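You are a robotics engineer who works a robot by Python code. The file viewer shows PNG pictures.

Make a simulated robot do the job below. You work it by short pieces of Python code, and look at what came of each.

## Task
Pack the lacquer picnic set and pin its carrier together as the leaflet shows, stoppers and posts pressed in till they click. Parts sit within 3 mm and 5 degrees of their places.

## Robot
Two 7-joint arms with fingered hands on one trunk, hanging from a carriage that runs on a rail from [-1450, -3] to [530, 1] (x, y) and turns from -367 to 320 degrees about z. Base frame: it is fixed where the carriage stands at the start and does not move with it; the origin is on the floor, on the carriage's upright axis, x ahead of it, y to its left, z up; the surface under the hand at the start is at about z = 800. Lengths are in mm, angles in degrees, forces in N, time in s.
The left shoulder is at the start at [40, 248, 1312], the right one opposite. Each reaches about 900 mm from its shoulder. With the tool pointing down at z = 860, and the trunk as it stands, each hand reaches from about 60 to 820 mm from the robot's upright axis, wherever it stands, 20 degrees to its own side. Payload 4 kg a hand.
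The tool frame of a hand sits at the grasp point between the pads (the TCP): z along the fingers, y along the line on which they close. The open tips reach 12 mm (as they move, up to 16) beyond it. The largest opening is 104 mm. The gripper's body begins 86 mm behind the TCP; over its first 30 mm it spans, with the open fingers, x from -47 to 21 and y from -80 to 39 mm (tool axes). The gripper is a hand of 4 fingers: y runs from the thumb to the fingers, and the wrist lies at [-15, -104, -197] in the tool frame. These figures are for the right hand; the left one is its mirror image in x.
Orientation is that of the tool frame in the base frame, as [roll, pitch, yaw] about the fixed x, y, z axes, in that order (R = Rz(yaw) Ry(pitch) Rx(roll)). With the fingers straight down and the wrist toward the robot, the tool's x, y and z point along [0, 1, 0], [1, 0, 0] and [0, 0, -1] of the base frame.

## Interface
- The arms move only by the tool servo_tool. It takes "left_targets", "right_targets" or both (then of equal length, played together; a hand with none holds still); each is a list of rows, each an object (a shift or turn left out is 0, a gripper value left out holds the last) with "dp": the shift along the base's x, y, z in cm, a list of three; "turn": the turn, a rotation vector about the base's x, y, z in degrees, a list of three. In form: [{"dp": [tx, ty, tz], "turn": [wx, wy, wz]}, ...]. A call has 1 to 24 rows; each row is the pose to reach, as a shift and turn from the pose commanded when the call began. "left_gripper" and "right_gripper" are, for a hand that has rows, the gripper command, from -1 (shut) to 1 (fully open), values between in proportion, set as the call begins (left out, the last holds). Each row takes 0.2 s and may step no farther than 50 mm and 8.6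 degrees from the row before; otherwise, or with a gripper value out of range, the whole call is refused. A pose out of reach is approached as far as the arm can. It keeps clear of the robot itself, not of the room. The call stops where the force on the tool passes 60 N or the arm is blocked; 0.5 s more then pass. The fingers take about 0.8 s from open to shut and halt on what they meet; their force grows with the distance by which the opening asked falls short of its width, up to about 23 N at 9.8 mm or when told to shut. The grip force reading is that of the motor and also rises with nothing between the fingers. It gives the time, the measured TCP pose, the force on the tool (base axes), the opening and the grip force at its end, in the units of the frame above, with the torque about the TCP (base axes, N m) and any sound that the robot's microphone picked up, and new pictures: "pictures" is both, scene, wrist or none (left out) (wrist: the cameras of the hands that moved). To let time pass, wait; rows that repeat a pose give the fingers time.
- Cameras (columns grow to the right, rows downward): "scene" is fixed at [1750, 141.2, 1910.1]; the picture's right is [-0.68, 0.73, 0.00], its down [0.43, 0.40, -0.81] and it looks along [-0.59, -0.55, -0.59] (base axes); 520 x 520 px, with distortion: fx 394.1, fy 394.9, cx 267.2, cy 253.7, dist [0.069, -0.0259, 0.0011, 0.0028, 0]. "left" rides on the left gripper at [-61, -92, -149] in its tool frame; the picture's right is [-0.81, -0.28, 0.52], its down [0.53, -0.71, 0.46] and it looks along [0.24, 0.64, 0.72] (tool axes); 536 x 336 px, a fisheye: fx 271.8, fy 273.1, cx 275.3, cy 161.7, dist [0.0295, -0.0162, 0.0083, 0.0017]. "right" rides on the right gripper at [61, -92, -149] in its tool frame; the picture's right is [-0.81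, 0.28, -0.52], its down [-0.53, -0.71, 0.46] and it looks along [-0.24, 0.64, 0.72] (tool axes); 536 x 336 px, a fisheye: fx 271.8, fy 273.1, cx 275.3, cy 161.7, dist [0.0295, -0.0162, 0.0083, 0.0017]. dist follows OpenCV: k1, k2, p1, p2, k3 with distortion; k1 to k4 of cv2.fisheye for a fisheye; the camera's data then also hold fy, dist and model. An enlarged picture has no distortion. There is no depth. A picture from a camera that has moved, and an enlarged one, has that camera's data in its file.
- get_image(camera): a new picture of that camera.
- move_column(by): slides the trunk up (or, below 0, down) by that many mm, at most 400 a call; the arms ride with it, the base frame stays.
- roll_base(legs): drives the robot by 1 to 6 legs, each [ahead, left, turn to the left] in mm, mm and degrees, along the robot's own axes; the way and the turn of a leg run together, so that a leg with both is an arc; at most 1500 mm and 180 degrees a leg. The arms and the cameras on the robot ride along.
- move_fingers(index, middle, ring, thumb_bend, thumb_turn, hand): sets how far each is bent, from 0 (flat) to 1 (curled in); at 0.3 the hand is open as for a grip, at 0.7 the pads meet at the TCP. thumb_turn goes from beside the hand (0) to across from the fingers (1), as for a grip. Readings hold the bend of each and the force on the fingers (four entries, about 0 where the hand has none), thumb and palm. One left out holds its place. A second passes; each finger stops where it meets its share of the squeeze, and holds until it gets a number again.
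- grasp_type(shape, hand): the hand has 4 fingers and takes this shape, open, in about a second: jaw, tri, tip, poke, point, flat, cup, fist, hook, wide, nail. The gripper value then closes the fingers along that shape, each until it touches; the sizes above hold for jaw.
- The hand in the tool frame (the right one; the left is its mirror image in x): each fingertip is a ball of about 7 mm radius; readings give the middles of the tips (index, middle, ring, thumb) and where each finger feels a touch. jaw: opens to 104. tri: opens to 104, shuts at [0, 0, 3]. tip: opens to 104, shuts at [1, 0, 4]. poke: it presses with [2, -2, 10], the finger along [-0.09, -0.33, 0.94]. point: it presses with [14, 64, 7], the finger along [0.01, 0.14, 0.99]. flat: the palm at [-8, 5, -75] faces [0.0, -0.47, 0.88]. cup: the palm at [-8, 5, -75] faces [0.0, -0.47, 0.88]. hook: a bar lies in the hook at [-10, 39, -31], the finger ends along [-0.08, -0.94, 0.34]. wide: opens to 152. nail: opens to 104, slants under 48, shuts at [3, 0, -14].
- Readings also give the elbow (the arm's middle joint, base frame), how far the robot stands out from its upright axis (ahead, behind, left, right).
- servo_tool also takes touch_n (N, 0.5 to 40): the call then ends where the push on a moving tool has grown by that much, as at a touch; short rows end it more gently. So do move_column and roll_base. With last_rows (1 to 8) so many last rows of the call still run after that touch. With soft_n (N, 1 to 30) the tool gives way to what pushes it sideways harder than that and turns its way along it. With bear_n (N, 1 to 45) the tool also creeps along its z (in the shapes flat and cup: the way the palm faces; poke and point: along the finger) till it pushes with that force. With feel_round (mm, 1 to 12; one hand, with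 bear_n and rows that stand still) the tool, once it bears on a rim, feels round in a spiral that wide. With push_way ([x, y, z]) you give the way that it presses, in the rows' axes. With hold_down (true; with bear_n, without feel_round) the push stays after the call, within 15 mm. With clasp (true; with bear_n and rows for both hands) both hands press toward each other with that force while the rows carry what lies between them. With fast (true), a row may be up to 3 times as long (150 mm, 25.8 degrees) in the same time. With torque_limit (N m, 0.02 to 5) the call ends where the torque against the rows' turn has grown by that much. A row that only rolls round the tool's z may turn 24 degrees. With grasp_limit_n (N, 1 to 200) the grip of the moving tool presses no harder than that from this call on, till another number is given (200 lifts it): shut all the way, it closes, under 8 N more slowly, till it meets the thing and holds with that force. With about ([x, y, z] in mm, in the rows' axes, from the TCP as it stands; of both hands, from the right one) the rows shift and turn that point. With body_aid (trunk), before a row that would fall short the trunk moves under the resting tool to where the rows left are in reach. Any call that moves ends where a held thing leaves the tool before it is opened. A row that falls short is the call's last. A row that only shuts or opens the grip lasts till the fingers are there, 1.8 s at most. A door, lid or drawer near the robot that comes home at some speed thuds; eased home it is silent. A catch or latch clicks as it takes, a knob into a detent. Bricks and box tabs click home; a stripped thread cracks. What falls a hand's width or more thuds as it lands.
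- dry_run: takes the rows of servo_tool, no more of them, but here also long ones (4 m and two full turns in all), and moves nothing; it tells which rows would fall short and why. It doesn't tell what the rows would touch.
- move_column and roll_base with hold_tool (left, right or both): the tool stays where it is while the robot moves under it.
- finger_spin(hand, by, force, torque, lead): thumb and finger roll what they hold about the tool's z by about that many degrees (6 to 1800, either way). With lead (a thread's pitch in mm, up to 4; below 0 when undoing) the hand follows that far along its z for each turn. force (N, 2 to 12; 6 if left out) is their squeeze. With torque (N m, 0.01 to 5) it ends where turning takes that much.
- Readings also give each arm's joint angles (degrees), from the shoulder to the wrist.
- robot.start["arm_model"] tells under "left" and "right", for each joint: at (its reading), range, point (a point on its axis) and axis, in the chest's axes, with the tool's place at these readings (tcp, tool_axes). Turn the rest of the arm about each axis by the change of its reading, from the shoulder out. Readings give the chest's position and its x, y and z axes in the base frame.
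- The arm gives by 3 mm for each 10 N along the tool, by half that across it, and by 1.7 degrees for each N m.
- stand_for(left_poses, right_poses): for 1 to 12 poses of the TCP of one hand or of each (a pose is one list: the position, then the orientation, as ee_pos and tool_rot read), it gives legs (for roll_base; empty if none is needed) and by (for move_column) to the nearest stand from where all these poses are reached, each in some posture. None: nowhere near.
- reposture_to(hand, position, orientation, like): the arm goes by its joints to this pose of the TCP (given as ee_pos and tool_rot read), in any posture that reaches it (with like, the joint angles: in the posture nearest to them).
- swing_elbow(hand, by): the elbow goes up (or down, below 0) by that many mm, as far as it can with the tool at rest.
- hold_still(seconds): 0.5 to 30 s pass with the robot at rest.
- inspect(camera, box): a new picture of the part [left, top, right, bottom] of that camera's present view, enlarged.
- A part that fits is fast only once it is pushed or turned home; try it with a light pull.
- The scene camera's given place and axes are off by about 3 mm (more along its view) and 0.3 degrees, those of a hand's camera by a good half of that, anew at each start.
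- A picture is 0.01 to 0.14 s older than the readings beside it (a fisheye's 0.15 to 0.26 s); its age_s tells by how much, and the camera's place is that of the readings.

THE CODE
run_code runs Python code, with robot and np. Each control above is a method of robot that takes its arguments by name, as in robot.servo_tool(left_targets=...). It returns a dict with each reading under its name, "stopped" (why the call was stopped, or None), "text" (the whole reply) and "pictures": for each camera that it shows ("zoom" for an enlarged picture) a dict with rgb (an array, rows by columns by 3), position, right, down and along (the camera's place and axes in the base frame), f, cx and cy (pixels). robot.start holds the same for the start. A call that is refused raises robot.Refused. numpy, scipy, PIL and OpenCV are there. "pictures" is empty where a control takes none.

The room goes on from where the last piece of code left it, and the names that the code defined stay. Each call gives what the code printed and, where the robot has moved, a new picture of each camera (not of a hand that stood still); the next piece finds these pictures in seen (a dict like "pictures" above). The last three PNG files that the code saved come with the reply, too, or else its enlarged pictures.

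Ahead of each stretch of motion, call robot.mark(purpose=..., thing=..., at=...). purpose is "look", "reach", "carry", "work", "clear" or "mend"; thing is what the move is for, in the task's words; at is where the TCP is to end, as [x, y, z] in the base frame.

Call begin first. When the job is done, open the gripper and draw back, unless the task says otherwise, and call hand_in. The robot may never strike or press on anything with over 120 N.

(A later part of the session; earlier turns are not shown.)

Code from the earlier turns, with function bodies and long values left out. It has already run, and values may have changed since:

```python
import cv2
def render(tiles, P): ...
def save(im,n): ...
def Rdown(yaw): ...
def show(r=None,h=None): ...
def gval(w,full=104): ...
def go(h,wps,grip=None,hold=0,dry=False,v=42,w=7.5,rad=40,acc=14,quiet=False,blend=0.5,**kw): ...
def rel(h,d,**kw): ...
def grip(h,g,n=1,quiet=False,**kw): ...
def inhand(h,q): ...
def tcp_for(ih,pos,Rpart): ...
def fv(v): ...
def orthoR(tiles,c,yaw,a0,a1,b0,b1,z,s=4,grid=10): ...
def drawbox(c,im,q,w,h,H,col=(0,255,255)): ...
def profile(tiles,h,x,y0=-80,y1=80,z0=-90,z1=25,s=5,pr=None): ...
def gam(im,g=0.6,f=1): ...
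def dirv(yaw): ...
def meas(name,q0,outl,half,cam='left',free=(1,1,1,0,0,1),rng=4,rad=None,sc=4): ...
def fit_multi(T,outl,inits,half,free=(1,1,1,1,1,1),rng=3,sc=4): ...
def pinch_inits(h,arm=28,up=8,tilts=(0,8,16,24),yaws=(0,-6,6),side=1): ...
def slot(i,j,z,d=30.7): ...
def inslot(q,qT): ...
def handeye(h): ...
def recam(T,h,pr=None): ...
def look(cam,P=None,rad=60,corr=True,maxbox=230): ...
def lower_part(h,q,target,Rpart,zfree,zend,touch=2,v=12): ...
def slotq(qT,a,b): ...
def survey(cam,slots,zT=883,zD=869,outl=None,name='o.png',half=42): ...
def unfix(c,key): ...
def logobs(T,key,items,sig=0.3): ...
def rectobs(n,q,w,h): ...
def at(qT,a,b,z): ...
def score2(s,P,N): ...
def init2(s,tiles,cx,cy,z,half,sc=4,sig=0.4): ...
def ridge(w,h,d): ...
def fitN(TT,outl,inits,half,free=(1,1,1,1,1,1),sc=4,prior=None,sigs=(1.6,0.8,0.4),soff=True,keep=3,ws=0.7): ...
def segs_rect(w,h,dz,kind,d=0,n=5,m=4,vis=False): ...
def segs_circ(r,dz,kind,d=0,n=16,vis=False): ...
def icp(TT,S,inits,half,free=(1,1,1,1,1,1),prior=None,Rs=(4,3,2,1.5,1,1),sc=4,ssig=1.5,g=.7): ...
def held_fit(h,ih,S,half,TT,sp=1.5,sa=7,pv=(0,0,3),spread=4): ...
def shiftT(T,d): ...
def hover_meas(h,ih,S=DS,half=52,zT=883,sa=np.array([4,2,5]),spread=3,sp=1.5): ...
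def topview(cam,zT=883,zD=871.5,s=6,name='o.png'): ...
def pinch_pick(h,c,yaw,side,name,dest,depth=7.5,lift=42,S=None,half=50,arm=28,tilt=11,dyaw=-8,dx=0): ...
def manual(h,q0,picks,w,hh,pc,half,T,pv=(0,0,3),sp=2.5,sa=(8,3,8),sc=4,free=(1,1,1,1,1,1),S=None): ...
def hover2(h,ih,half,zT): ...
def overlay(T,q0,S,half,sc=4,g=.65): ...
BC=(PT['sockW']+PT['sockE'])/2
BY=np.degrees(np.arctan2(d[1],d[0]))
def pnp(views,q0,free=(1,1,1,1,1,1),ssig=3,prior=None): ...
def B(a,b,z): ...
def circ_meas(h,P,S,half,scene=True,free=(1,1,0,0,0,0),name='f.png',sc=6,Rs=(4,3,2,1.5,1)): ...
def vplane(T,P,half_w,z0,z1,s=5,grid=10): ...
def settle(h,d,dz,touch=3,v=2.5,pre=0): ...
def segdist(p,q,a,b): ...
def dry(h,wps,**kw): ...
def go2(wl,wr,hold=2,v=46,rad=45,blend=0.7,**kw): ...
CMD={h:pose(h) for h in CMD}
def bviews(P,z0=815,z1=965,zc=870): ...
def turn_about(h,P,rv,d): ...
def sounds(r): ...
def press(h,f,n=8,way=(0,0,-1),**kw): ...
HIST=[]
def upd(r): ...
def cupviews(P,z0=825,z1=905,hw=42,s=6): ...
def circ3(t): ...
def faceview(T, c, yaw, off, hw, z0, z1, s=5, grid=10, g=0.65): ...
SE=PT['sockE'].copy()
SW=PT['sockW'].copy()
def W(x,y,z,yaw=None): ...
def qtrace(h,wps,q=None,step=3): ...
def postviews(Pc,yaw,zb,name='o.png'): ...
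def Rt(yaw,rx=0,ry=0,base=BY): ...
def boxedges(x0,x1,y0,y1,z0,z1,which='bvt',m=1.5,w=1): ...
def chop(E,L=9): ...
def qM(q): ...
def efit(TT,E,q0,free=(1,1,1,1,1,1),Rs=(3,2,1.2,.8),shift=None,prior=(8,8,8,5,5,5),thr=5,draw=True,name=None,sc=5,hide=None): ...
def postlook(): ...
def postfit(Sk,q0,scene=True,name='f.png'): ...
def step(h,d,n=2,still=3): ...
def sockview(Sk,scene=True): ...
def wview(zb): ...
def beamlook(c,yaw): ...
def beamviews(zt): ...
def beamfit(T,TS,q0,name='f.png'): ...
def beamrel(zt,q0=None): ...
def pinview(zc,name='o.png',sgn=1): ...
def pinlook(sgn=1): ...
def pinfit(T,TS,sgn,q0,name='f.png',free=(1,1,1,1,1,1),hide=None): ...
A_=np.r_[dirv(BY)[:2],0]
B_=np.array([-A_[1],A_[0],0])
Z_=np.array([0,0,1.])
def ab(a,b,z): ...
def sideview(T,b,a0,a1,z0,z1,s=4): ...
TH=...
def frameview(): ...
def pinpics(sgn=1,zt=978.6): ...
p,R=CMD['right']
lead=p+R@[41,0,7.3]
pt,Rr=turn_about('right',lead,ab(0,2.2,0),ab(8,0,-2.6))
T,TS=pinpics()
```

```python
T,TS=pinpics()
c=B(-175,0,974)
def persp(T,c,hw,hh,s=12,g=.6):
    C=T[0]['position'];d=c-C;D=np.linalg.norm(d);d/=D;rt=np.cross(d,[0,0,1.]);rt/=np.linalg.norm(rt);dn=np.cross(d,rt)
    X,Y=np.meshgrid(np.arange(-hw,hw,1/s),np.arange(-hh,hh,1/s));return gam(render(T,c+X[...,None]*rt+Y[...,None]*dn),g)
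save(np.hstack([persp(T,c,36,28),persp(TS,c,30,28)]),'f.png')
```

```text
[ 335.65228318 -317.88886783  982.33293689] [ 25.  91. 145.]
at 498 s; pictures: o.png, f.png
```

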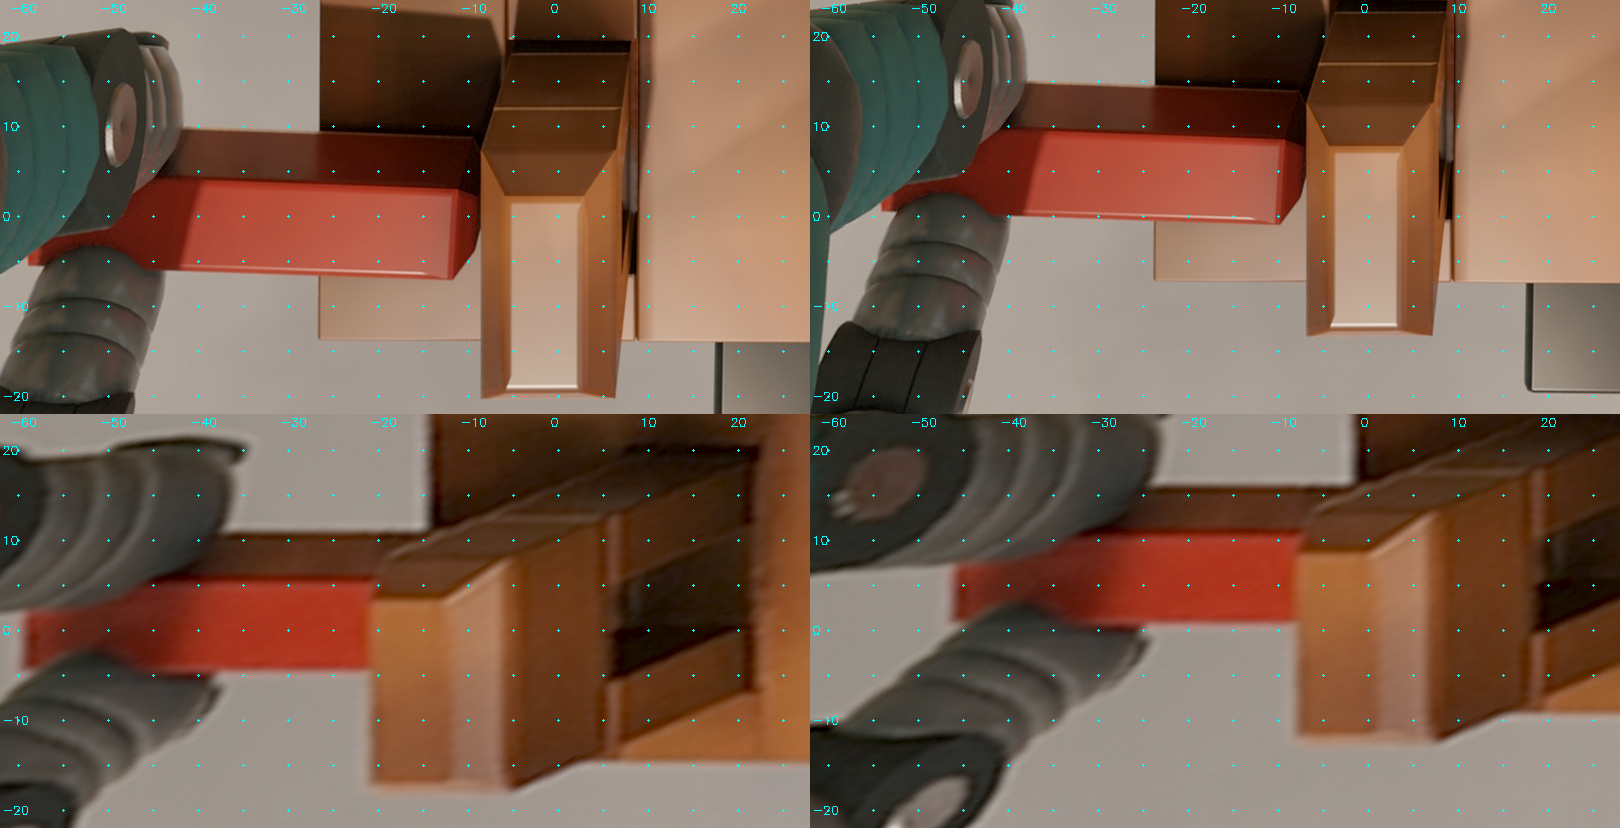

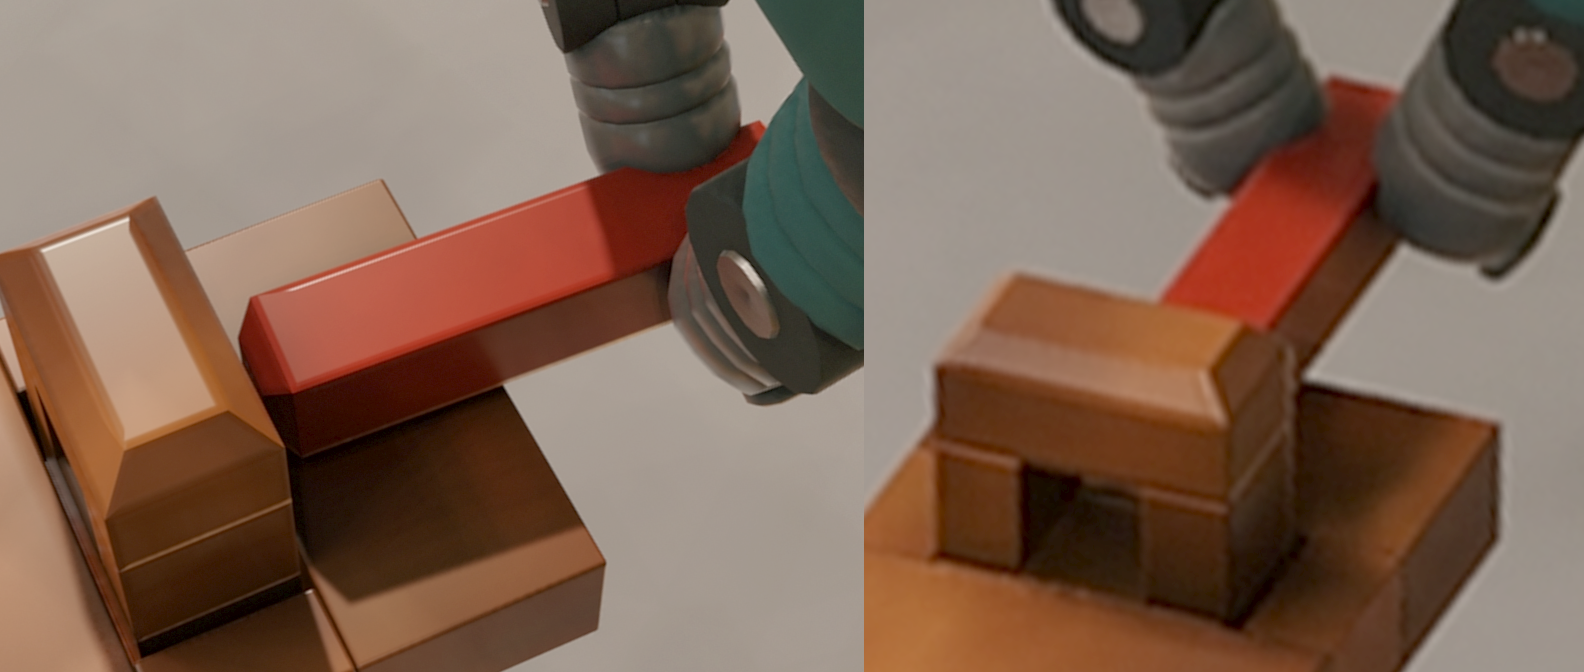

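```python
r=upd(robot.hold_still(seconds=0.5));show(r,'right');print(r['right_fingertips'])
T,TS=pinpics()
```

```text
stopped: None clock 498.3
right pos [336.4, -317.5, 982.4] rot [177.0, 1.4, -7.7] F [-0.9, -0.4, -0.5] T [0.0, -0.01, -0.04] w 4.7 ff [11.1, 0.0, 0.1, 0.0, 11.2, 0.0] q [-6.0, 56.0, -52.0, 136.0, -15.0, -77.0, 81.0]
right_touch [[1.4, 4.1, 4.0], None, None, [0.4, -6.5, 2.9]]
[[1.3, 7.6, 4.3], [-8.6, -2.1, -58.9], [-24.8, -4.2, -66.2], [-0.1, -11.2, 3.4]]
[ 335.65228318 -317.88886783  982.33293689] [ 25.  91. 145.]
at 498 s; pictures: scene, o.png
```

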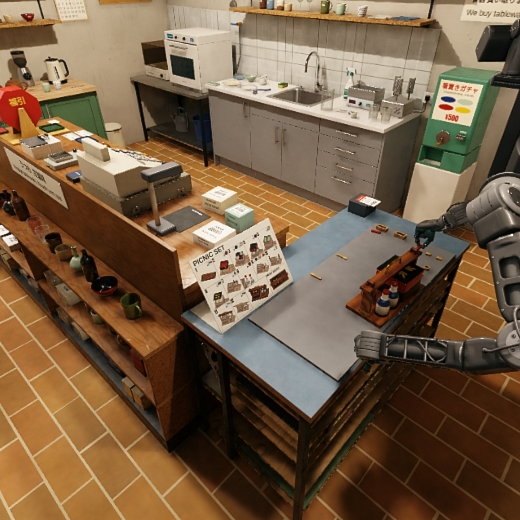

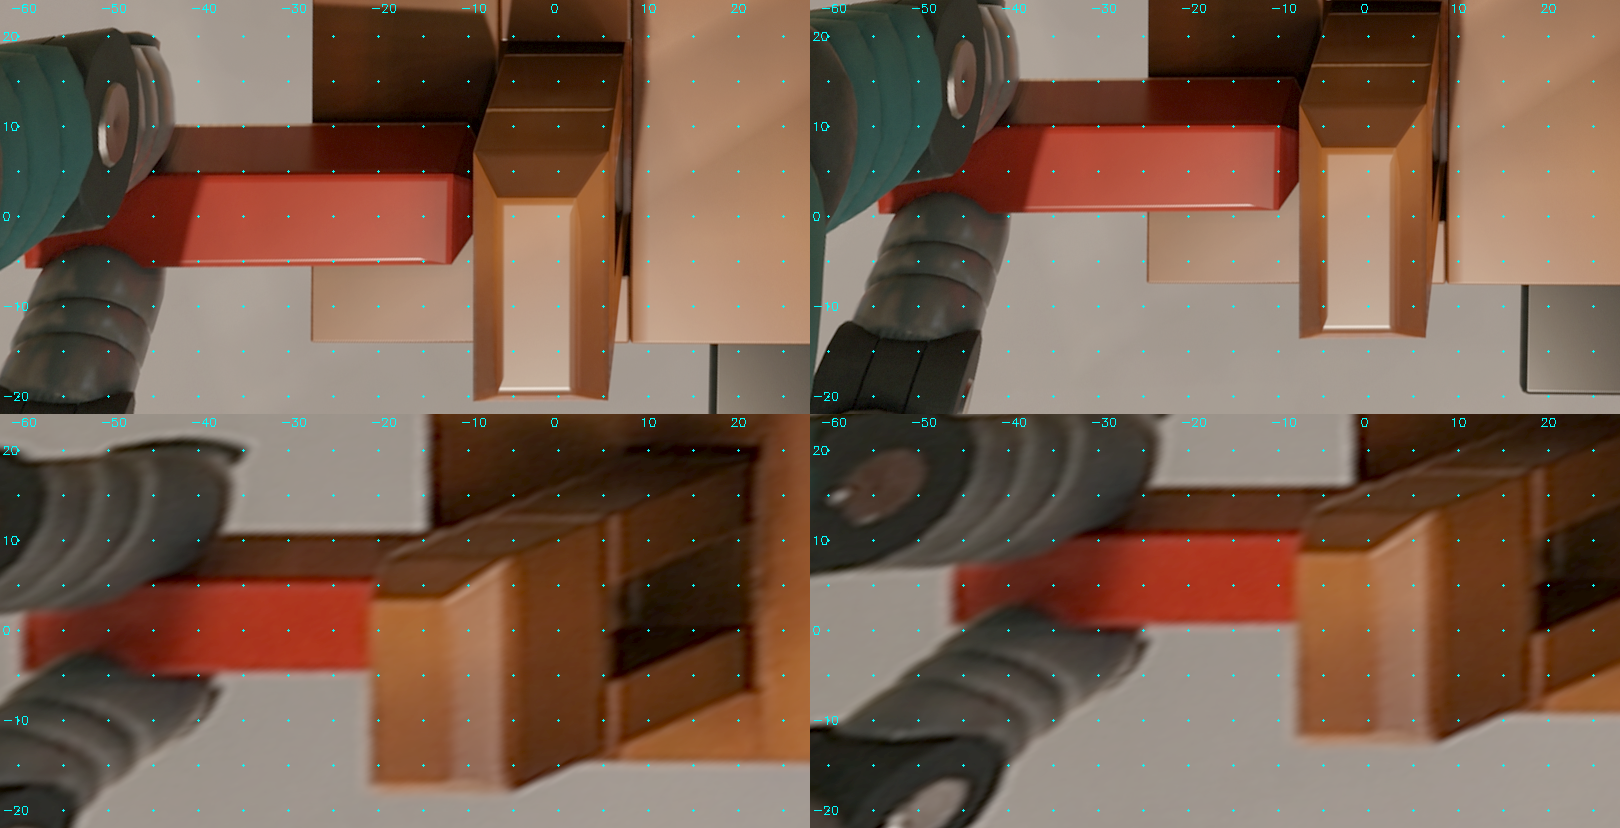

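```python
r=rel('right',ab(10,0,-0.3),v=1.2,acc=1.2,touch_n=1.3,blend=0.5)
r=upd(robot.hold_still(seconds=0.5));print(r['right_ee_pos'],r['right_force'])
T,TS=pinpics()
```

```text
stopped: None clock 500.4
right pos [346.7, -318.8, 983.2] rot [177.0, 1.4, -7.7] F [-0.2, 0.0, -0.4] T [0.01, 0.02, 0.01] w 4.7 ff [11.3, 0.0, 0.0, 0.1, 11.1, 0.0] q [-6.0, 54.0, -52.0, 136.0, -15.0, -79.0, 80.0]
right_touch [[1.4, 4.5, 4.4], None, None, [-0.6, -6.2, 2.5]]
[346.6, -318.8, 983.2] [0.1, 0.0, 0.4]
[ 346.16596164 -318.66333179  982.61646845] [ 36.  90. 145.]
at 501 s; pictures: scene, right, o.png
```

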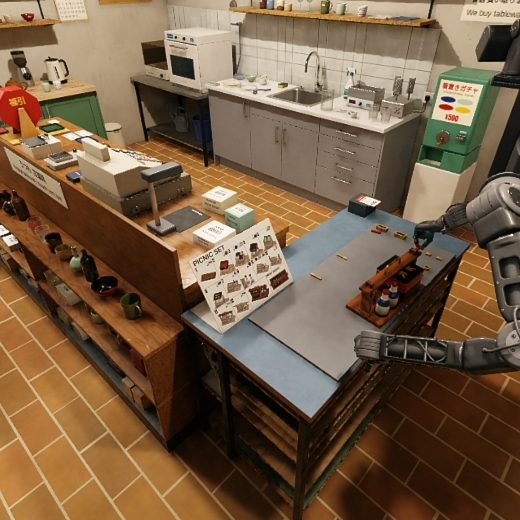

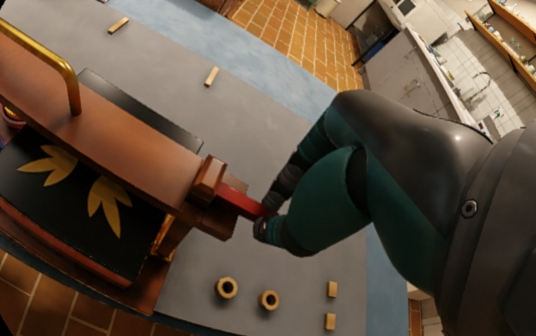

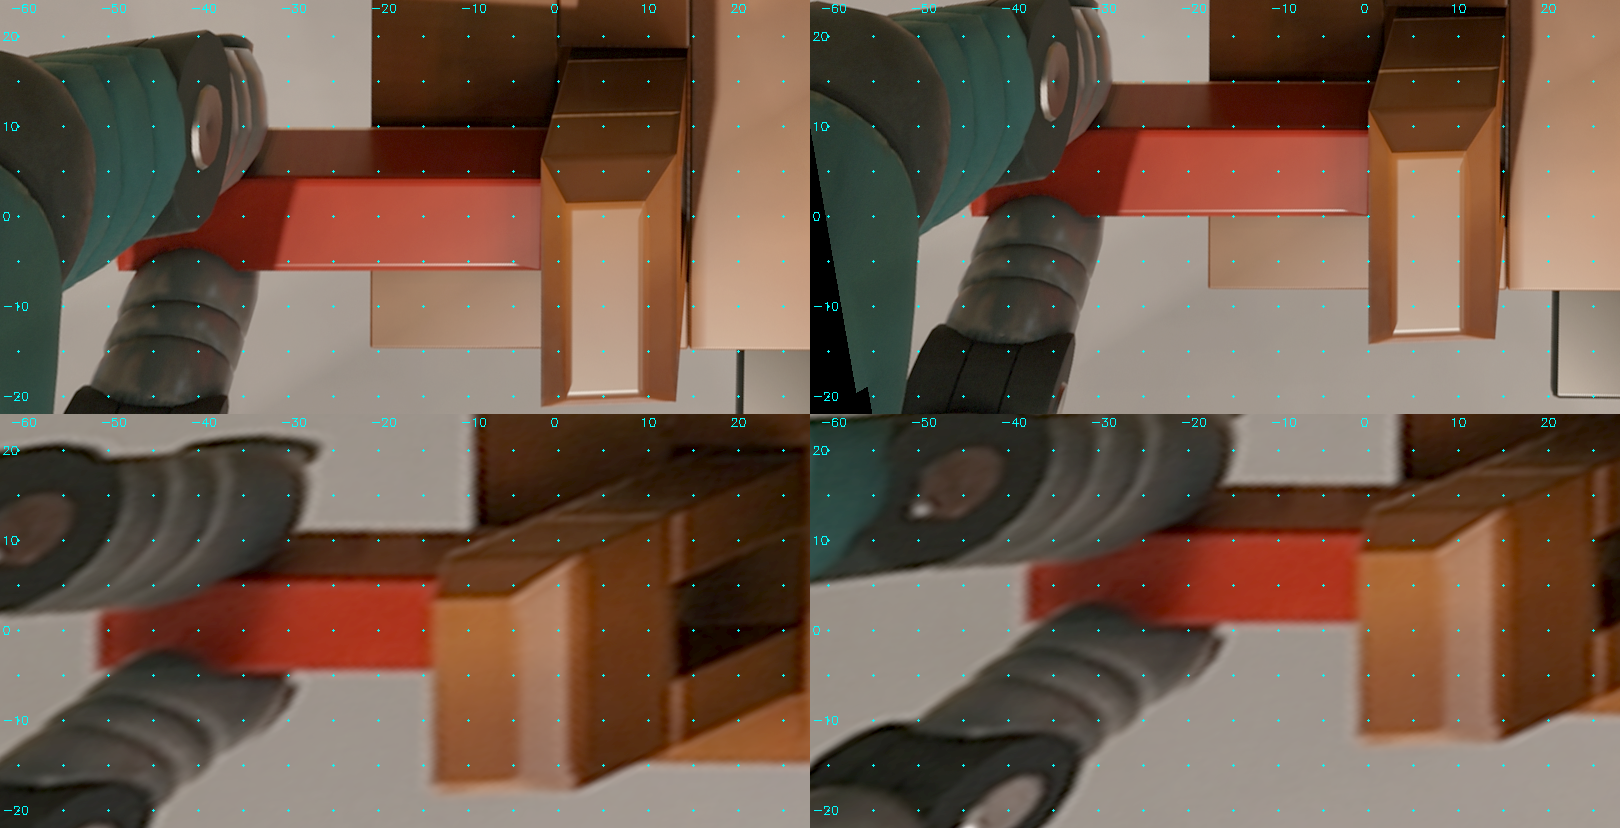

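```python
r=rel('right',ab(0,-0.8,-1.4),v=0.6,acc=0.6,hold=2,blend=0.5)
r=upd(robot.hold_still(seconds=0.5));print(r['right_ee_pos'],r['right_force'])
T,TS=pinpics()
```

```text
stopped: None clock 502.1
right pos [347.0, -318.7, 981.1] rot [177.0, 1.4, -7.7] F [-0.2, -0.1, -0.7] T [0.02, 0.0, -0.03] w 4.7 ff [11.0, 0.0, 0.0, 0.0, 11.0, 0.0] q [-5.0, 53.0, -52.0, 135.0, -15.0, -78.0, 80.0]
right_touch [[1.1, 4.1, 4.1], None, None, [-0.1, -5.9, 2.8]]
[347.0, -318.6, 981.1] [-0.5, -0.2, 0.8]
[ 346.55746899 -319.0808515   981.15823422] [ 36.  90. 144.]
at 503 s; pictures: scene, o.png
```

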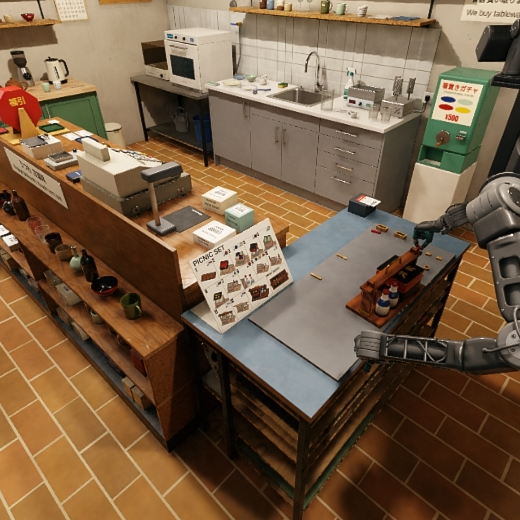

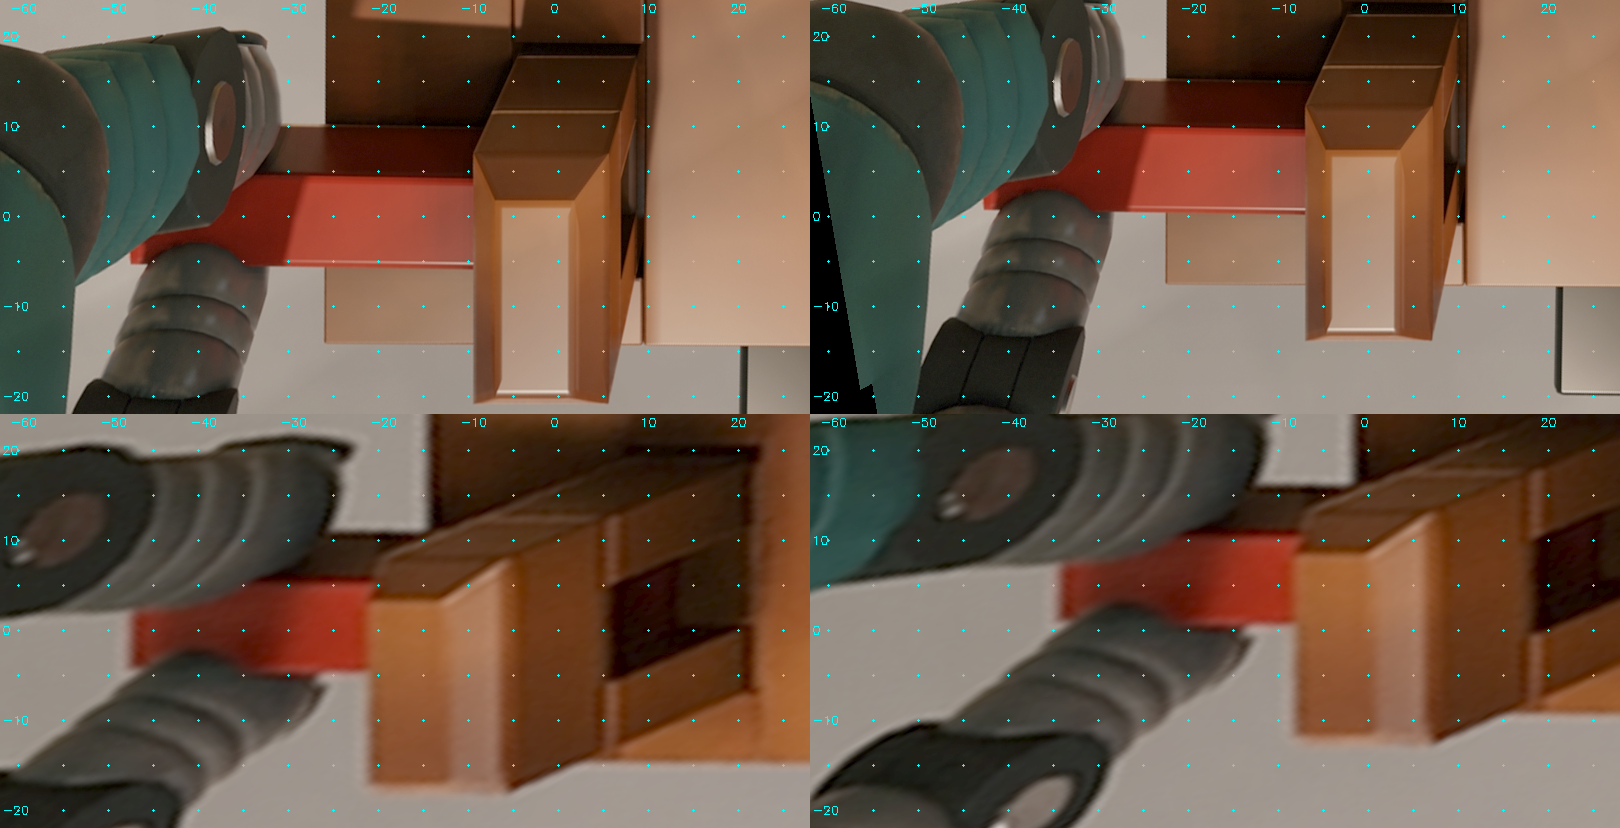

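```python
r=rel('right',ab(18,0,-0.4),v=1.8,acc=1.8,touch_n=1.5,blend=0.5)
r=upd(robot.hold_still(seconds=0.5));print(r['right_ee_pos'],r['right_force'])
T,TS=pinpics()
```

```text
!! short by [-1.8 -1.2  0.1] 0.1
stopped: stopped in row 11 (right hand): the force on the tool changed by as much as was asked; the commanded pose now lies on the row's line, as far along as the tool got clock 505.6
right pos [362.7, -321.4, 980.9] rot [177.0, 1.4, -7.7] F [-0.4, -0.3, 1.0] T [0.01, 0.02, 0.0] w 4.7 ff [11.3, 0.0, 0.1, 0.0, 12.2, 0.1] q [-4.0, 50.0, -54.0, 134.0, -16.0, -80.0, 78.0]
right_touch [[0.7, 4.3, 4.0], None, None, [0.5, -6.7, 4.1]]
[362.8, -321.4, 980.9] [-1.4, 0.0, 0.0]
[ 362.7 -321.4  980.9] [ 52.  88. 143.]
at 506 s; pictures: scene, right, o.png
```

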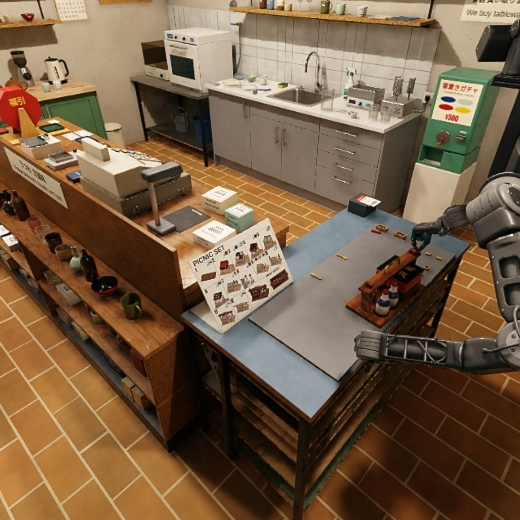

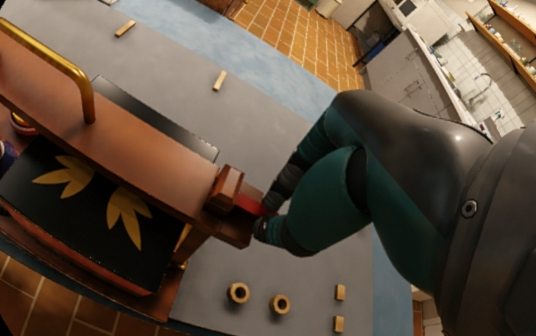

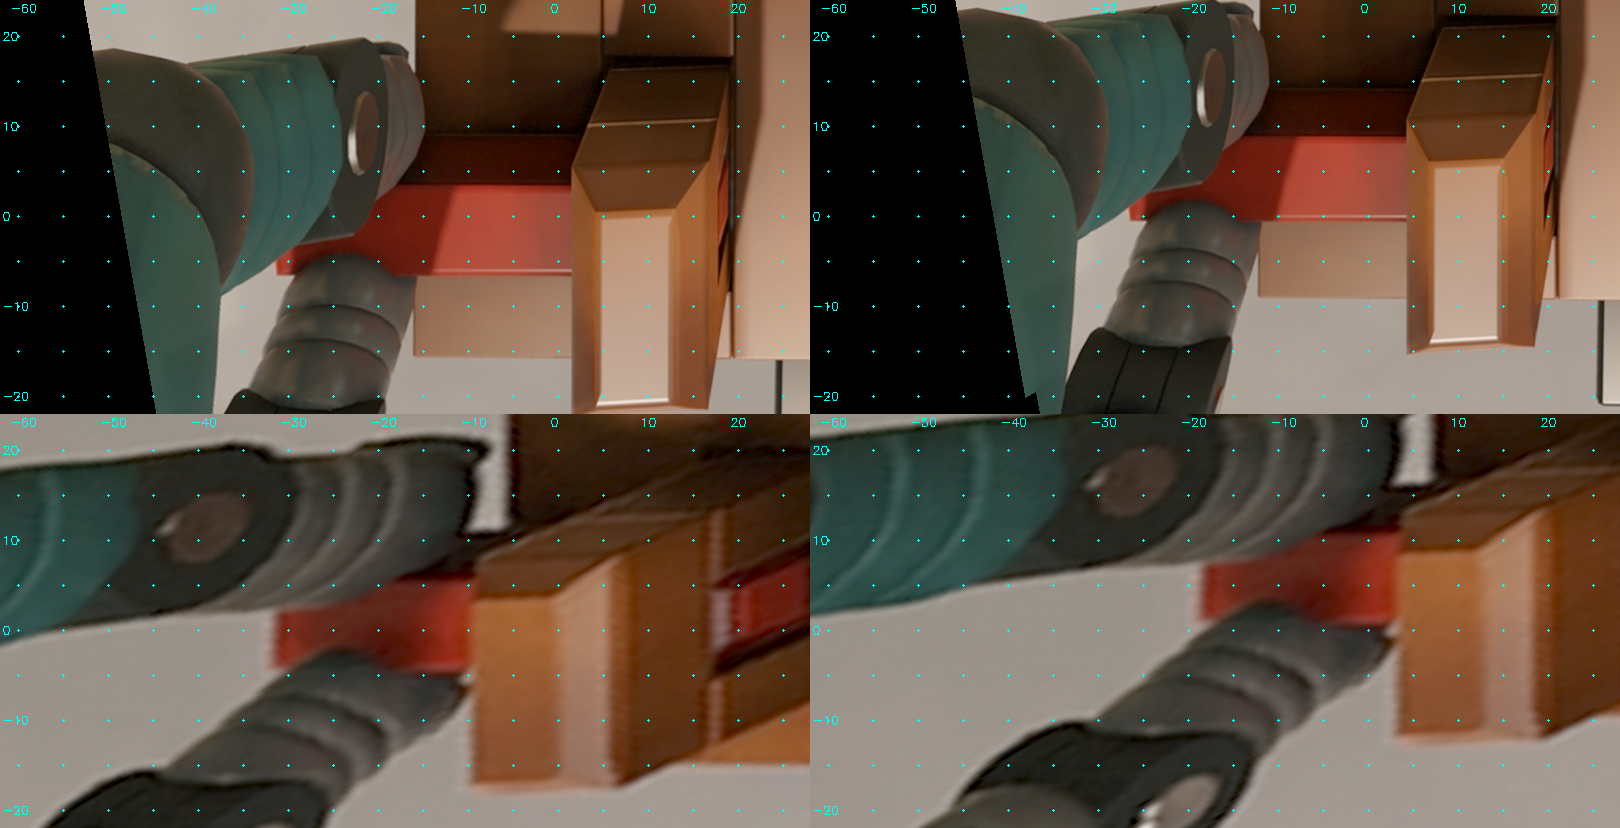

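```python
robot.mark(purpose='mend',thing='post 2',at=list(np.round(B(-150,0,984))))
r=rel('right',ab(-10,0,0.5),v=2.5,acc=2.5,blend=0.5,quiet=True)
r=grip('right',gval(44),quiet=True);print(r['right_gripper_width'],r['right_finger forces'],r['right_force'])
r=upd(robot.hold_still(seconds=0.5));print(r['right_ee_pos'],r['right_fingertips'])
T,TS=pinpics()
```

```text
44.5 [0.1, 0.0, 0.1, 0.0, 0.1, 0.0] [-0.6, 0.0, 1.0]
[352.4, -319.3, 980.7] [[-0.2, 28.7, 4.5], [-9.3, -3.7, -47.0], [-24.4, -6.9, -54.3], [-0.2, -30.1, 2.4]]
[ 352.41017995 -320.08110213  981.05      ] [ 42.  89. 144.]
at 510 s; pictures: scene, right, o.png
```

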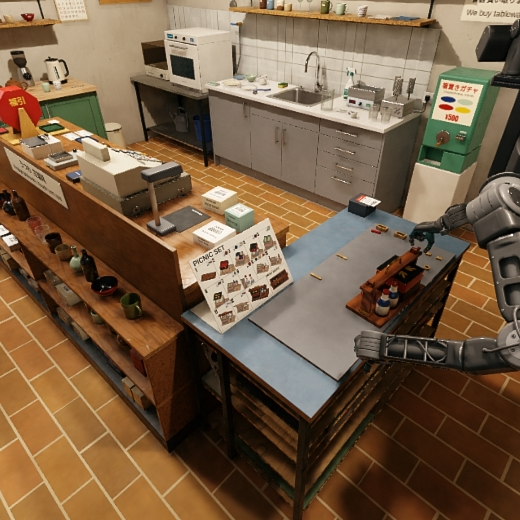

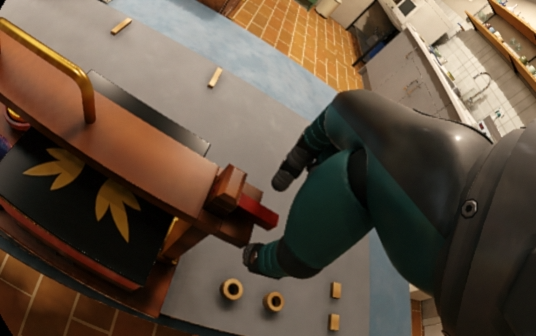

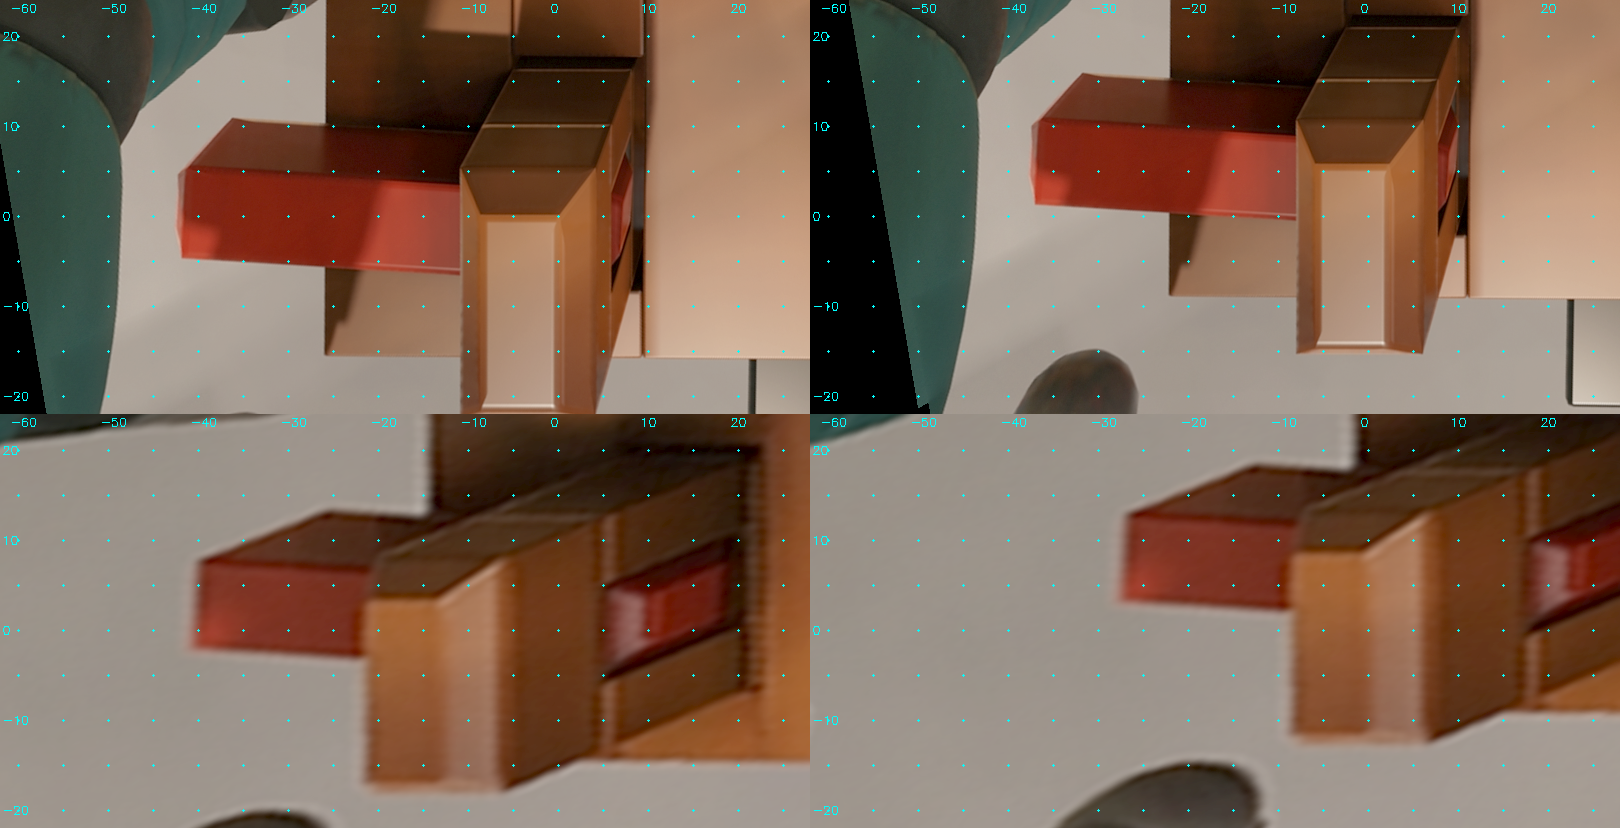

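```python
tgt=np.r_[SW[:2],985]+ab(-0.8,-2.0,0)
r=go('right',[(CMD['right'][0]+ab(5,0,4),None),(tgt,Rdown(BY))],v=10,acc=5,rad=5,hold=2,grip=gval(38))
r=upd(robot.hold_still(seconds=0.5));print(r['right_ee_pos'],r['right_fingertips'],CMD['right'][0])
def tenview(h,S_):
    T=look(h,np.r_[S_[:2],980],36,maxbox=110);TS=look('scene',np.r_[S_[:2],980],40,maxbox=70);p=CMD[h][0]
    save(np.hstack([gam(orthoR(T,p,BY,-30,30,-32,32,987.5,9,5)),gam(orthoR(T,p,BY,-30,30,-32,32,968.5,9,5)),faceview(TS,S_,BY,7,36,950,1014,9,5)]),'o.png')
tenview('right',SW)
```

```text
stopped: None clock 511.0
right pos [386.6, -326.0, 985.3] rot [180.0, 0.4, -3.8] F [-0.2, -0.5, 0.1] T [-0.01, -0.03, -0.01] w 35.3 ff [0.0, 0.0, 0.0, 0.0, 0.1, 0.1] q [-2.0, 47.0, -53.0, 134.0, -11.0, -80.0, 73.0]
[386.6, -325.8, 985.3] [[0.2, 26.6, 4.3], [-9.3, -3.7, -47.0], [-24.4, -6.9, -54.3], [-0.7, -26.9, 2.7]] [ 386.40610624 -325.19554911  985.15      ]
at 512 s; pictures: scene, right, o.png
```

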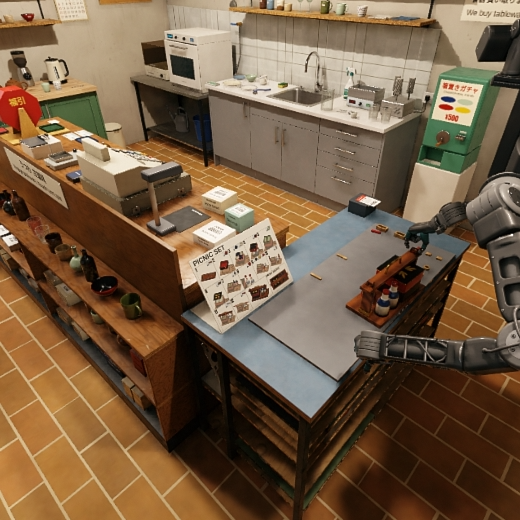

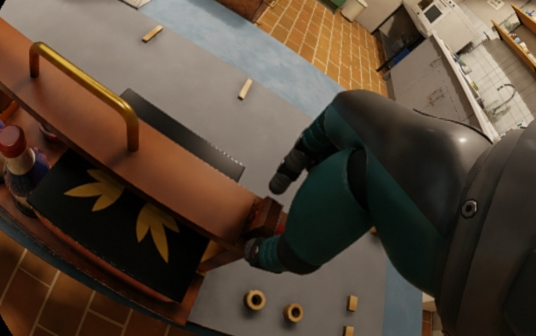

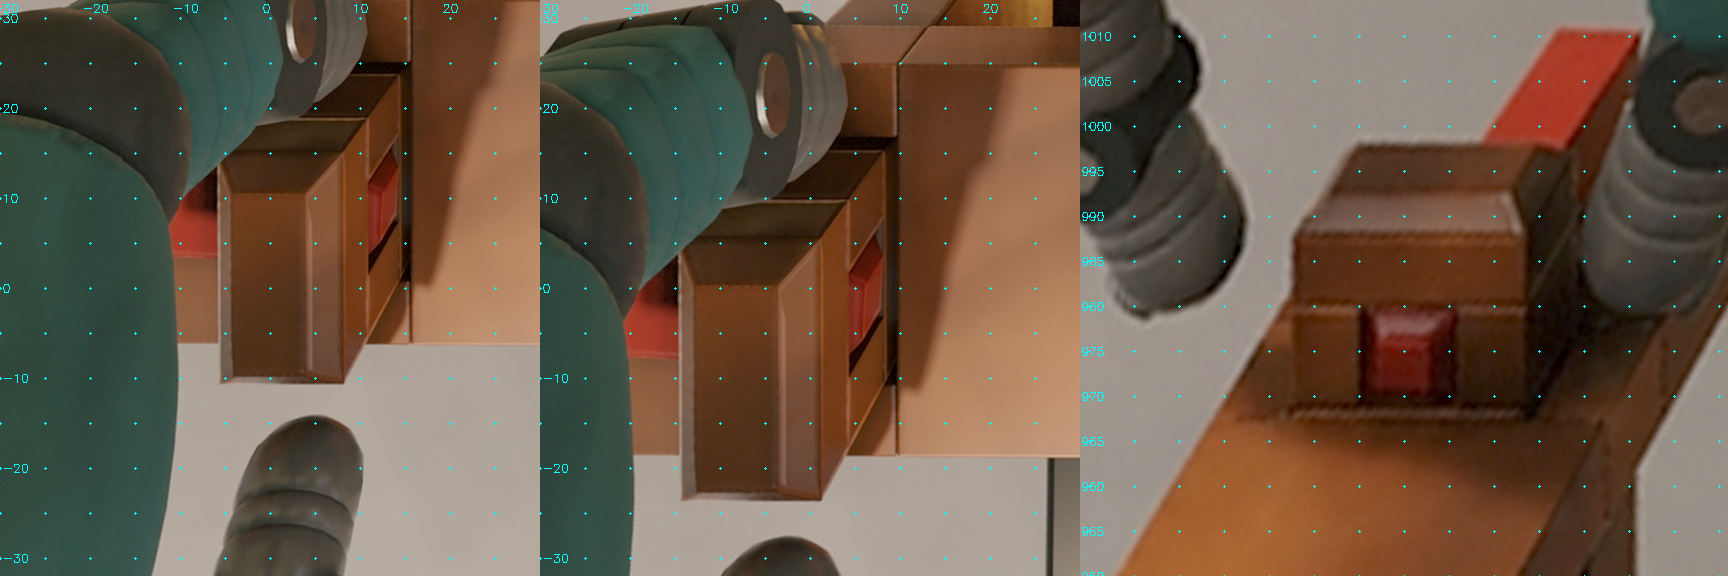

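```python
r=rel('right',ab(0.9,2.0,0),v=1.2,acc=1.2,quiet=True,hold=1)
r=grip('right',-1,grasp_limit_n=20,quiet=True)
r=grip('right',-1,n=2)
if r['right_touch'][0] and r['right_touch'][3]:
    r=rel('right',[0,0,11],v=3,acc=3,blend=1.0);print(r['right_force'])
    r=upd(robot.hold_still(seconds=0.5));print(r['right_force'])
    tenview('right',SW)
```

```text
stopped: None clock 514.4
right pos [387.7, -322.2, 984.9] rot [180.0, 0.4, -3.8] F [0.6, 0.0, 1.1] T [-0.02, 0.01, 0.03] w 17.3 ff [19.6, 0.0, 0.0, 0.0, 19.4, 0.0] q [-2.0, 47.0, -54.0, 134.0, -11.0, -80.0, 73.0]
right_touch [[0.0, 11.5, 3.5], None, None, [-0.3, -13.8, 2.6]]
 tips [[0.0, 15.7, 4.4], [-7.9, -4.2, -55.1], [-25.0, -6.6, -64.3], [-0.3, -18.7, 2.3]] gf 20.4
stopped: None clock 515.5
right pos [387.1, -321.5, 996.4] rot [180.0, 0.2, -3.8] F [1.2, -0.5, -2.2] T [-0.03, 0.0, 0.02] w 17.3 ff [19.5, 0.1, 0.0, 0.0, 19.2, 0.0] q [-2.0, 47.0, -53.0, 136.0, -11.0, -82.0, 72.0]
right_touch [[-0.1, 12.3, 4.6], None, None, [-1.0, -13.8, 3.5]]
[1.2, -0.5, -2.2]
[0.2, 0.4, -1.7]
at 516 s; pictures: scene, right, o.png
```

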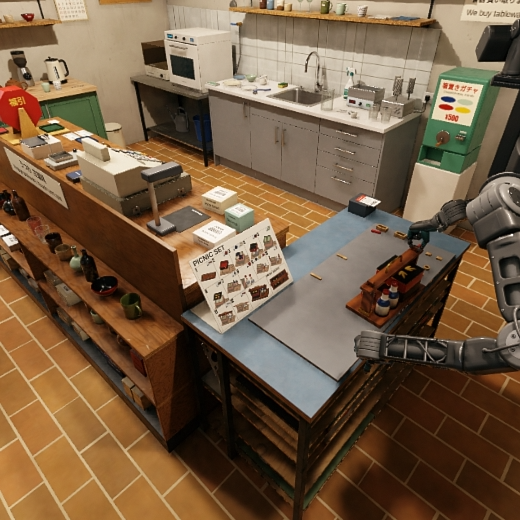

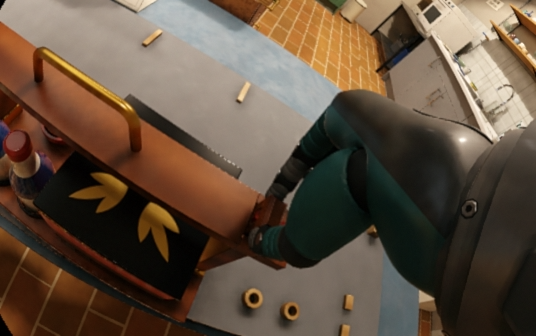

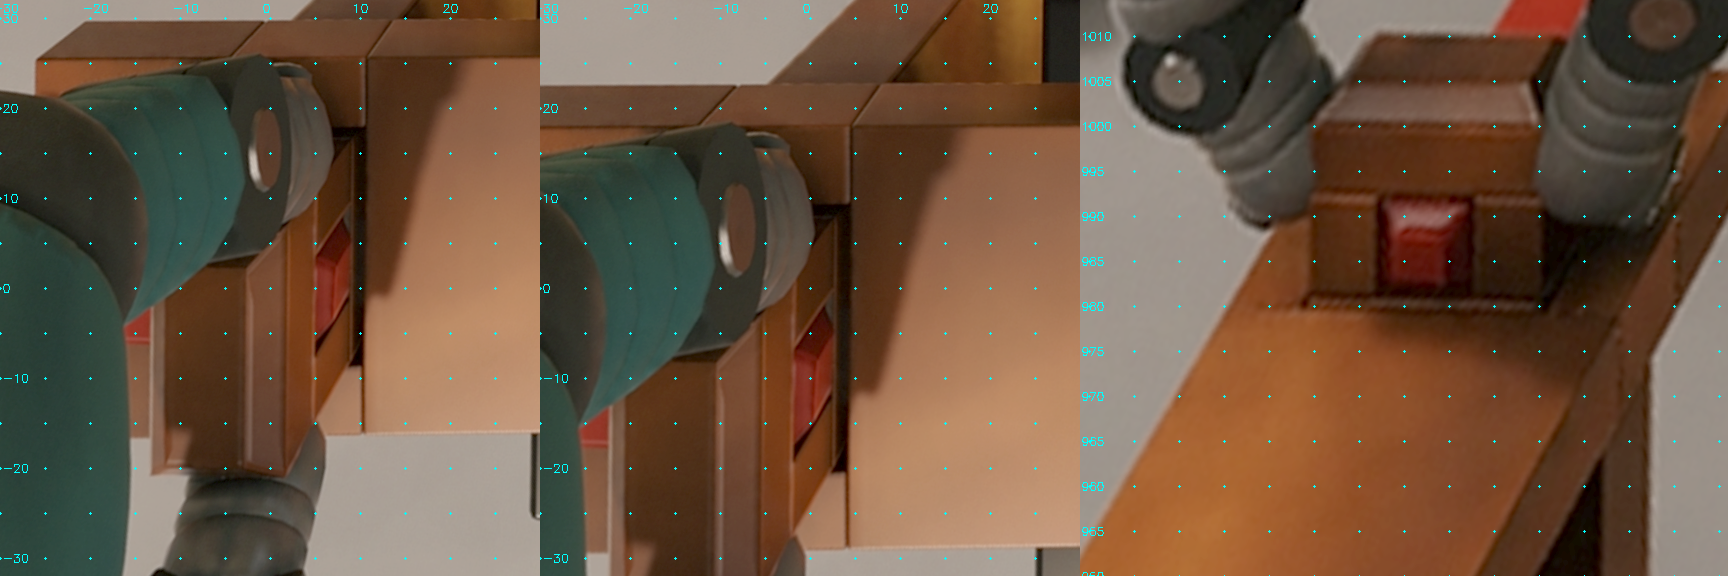

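```python
r=rel('right',ab(0.3,-1.0,-17),v=2,acc=2,touch_n=9)
r=upd(robot.hold_still(seconds=0.5));print(r['right_force'],r['right_ee_pos'])
tenview('right',SW)
```

```text
HEARD snap
!! short by [ 1.3 -0.3  6. ] 0.1
stopped: stopped in row 9 (right hand): the force on the tool changed by as much as was asked; the commanded pose now lies on the row's line, as far along as the tool got clock 518.5
right pos [388.6, -322.8, 985.4] rot [179.9, 0.3, -3.8] F [0.5, 0.6, 0.7] T [0.01, -0.01, -0.01] w 17.3 ff [19.9, 0.0, 0.1, 0.1, 20.2, 0.0] q [-2.0, 47.0, -53.0, 134.0, -11.0, -80.0, 73.0]
right_touch [[0.4, 12.4, 3.1], None, None, [0.5, -13.7, 3.0]]
[1.6, -1.8, 0.3] [388.5, -322.6, 985.4]
at 519 s; pictures: scene, right, o.png
```

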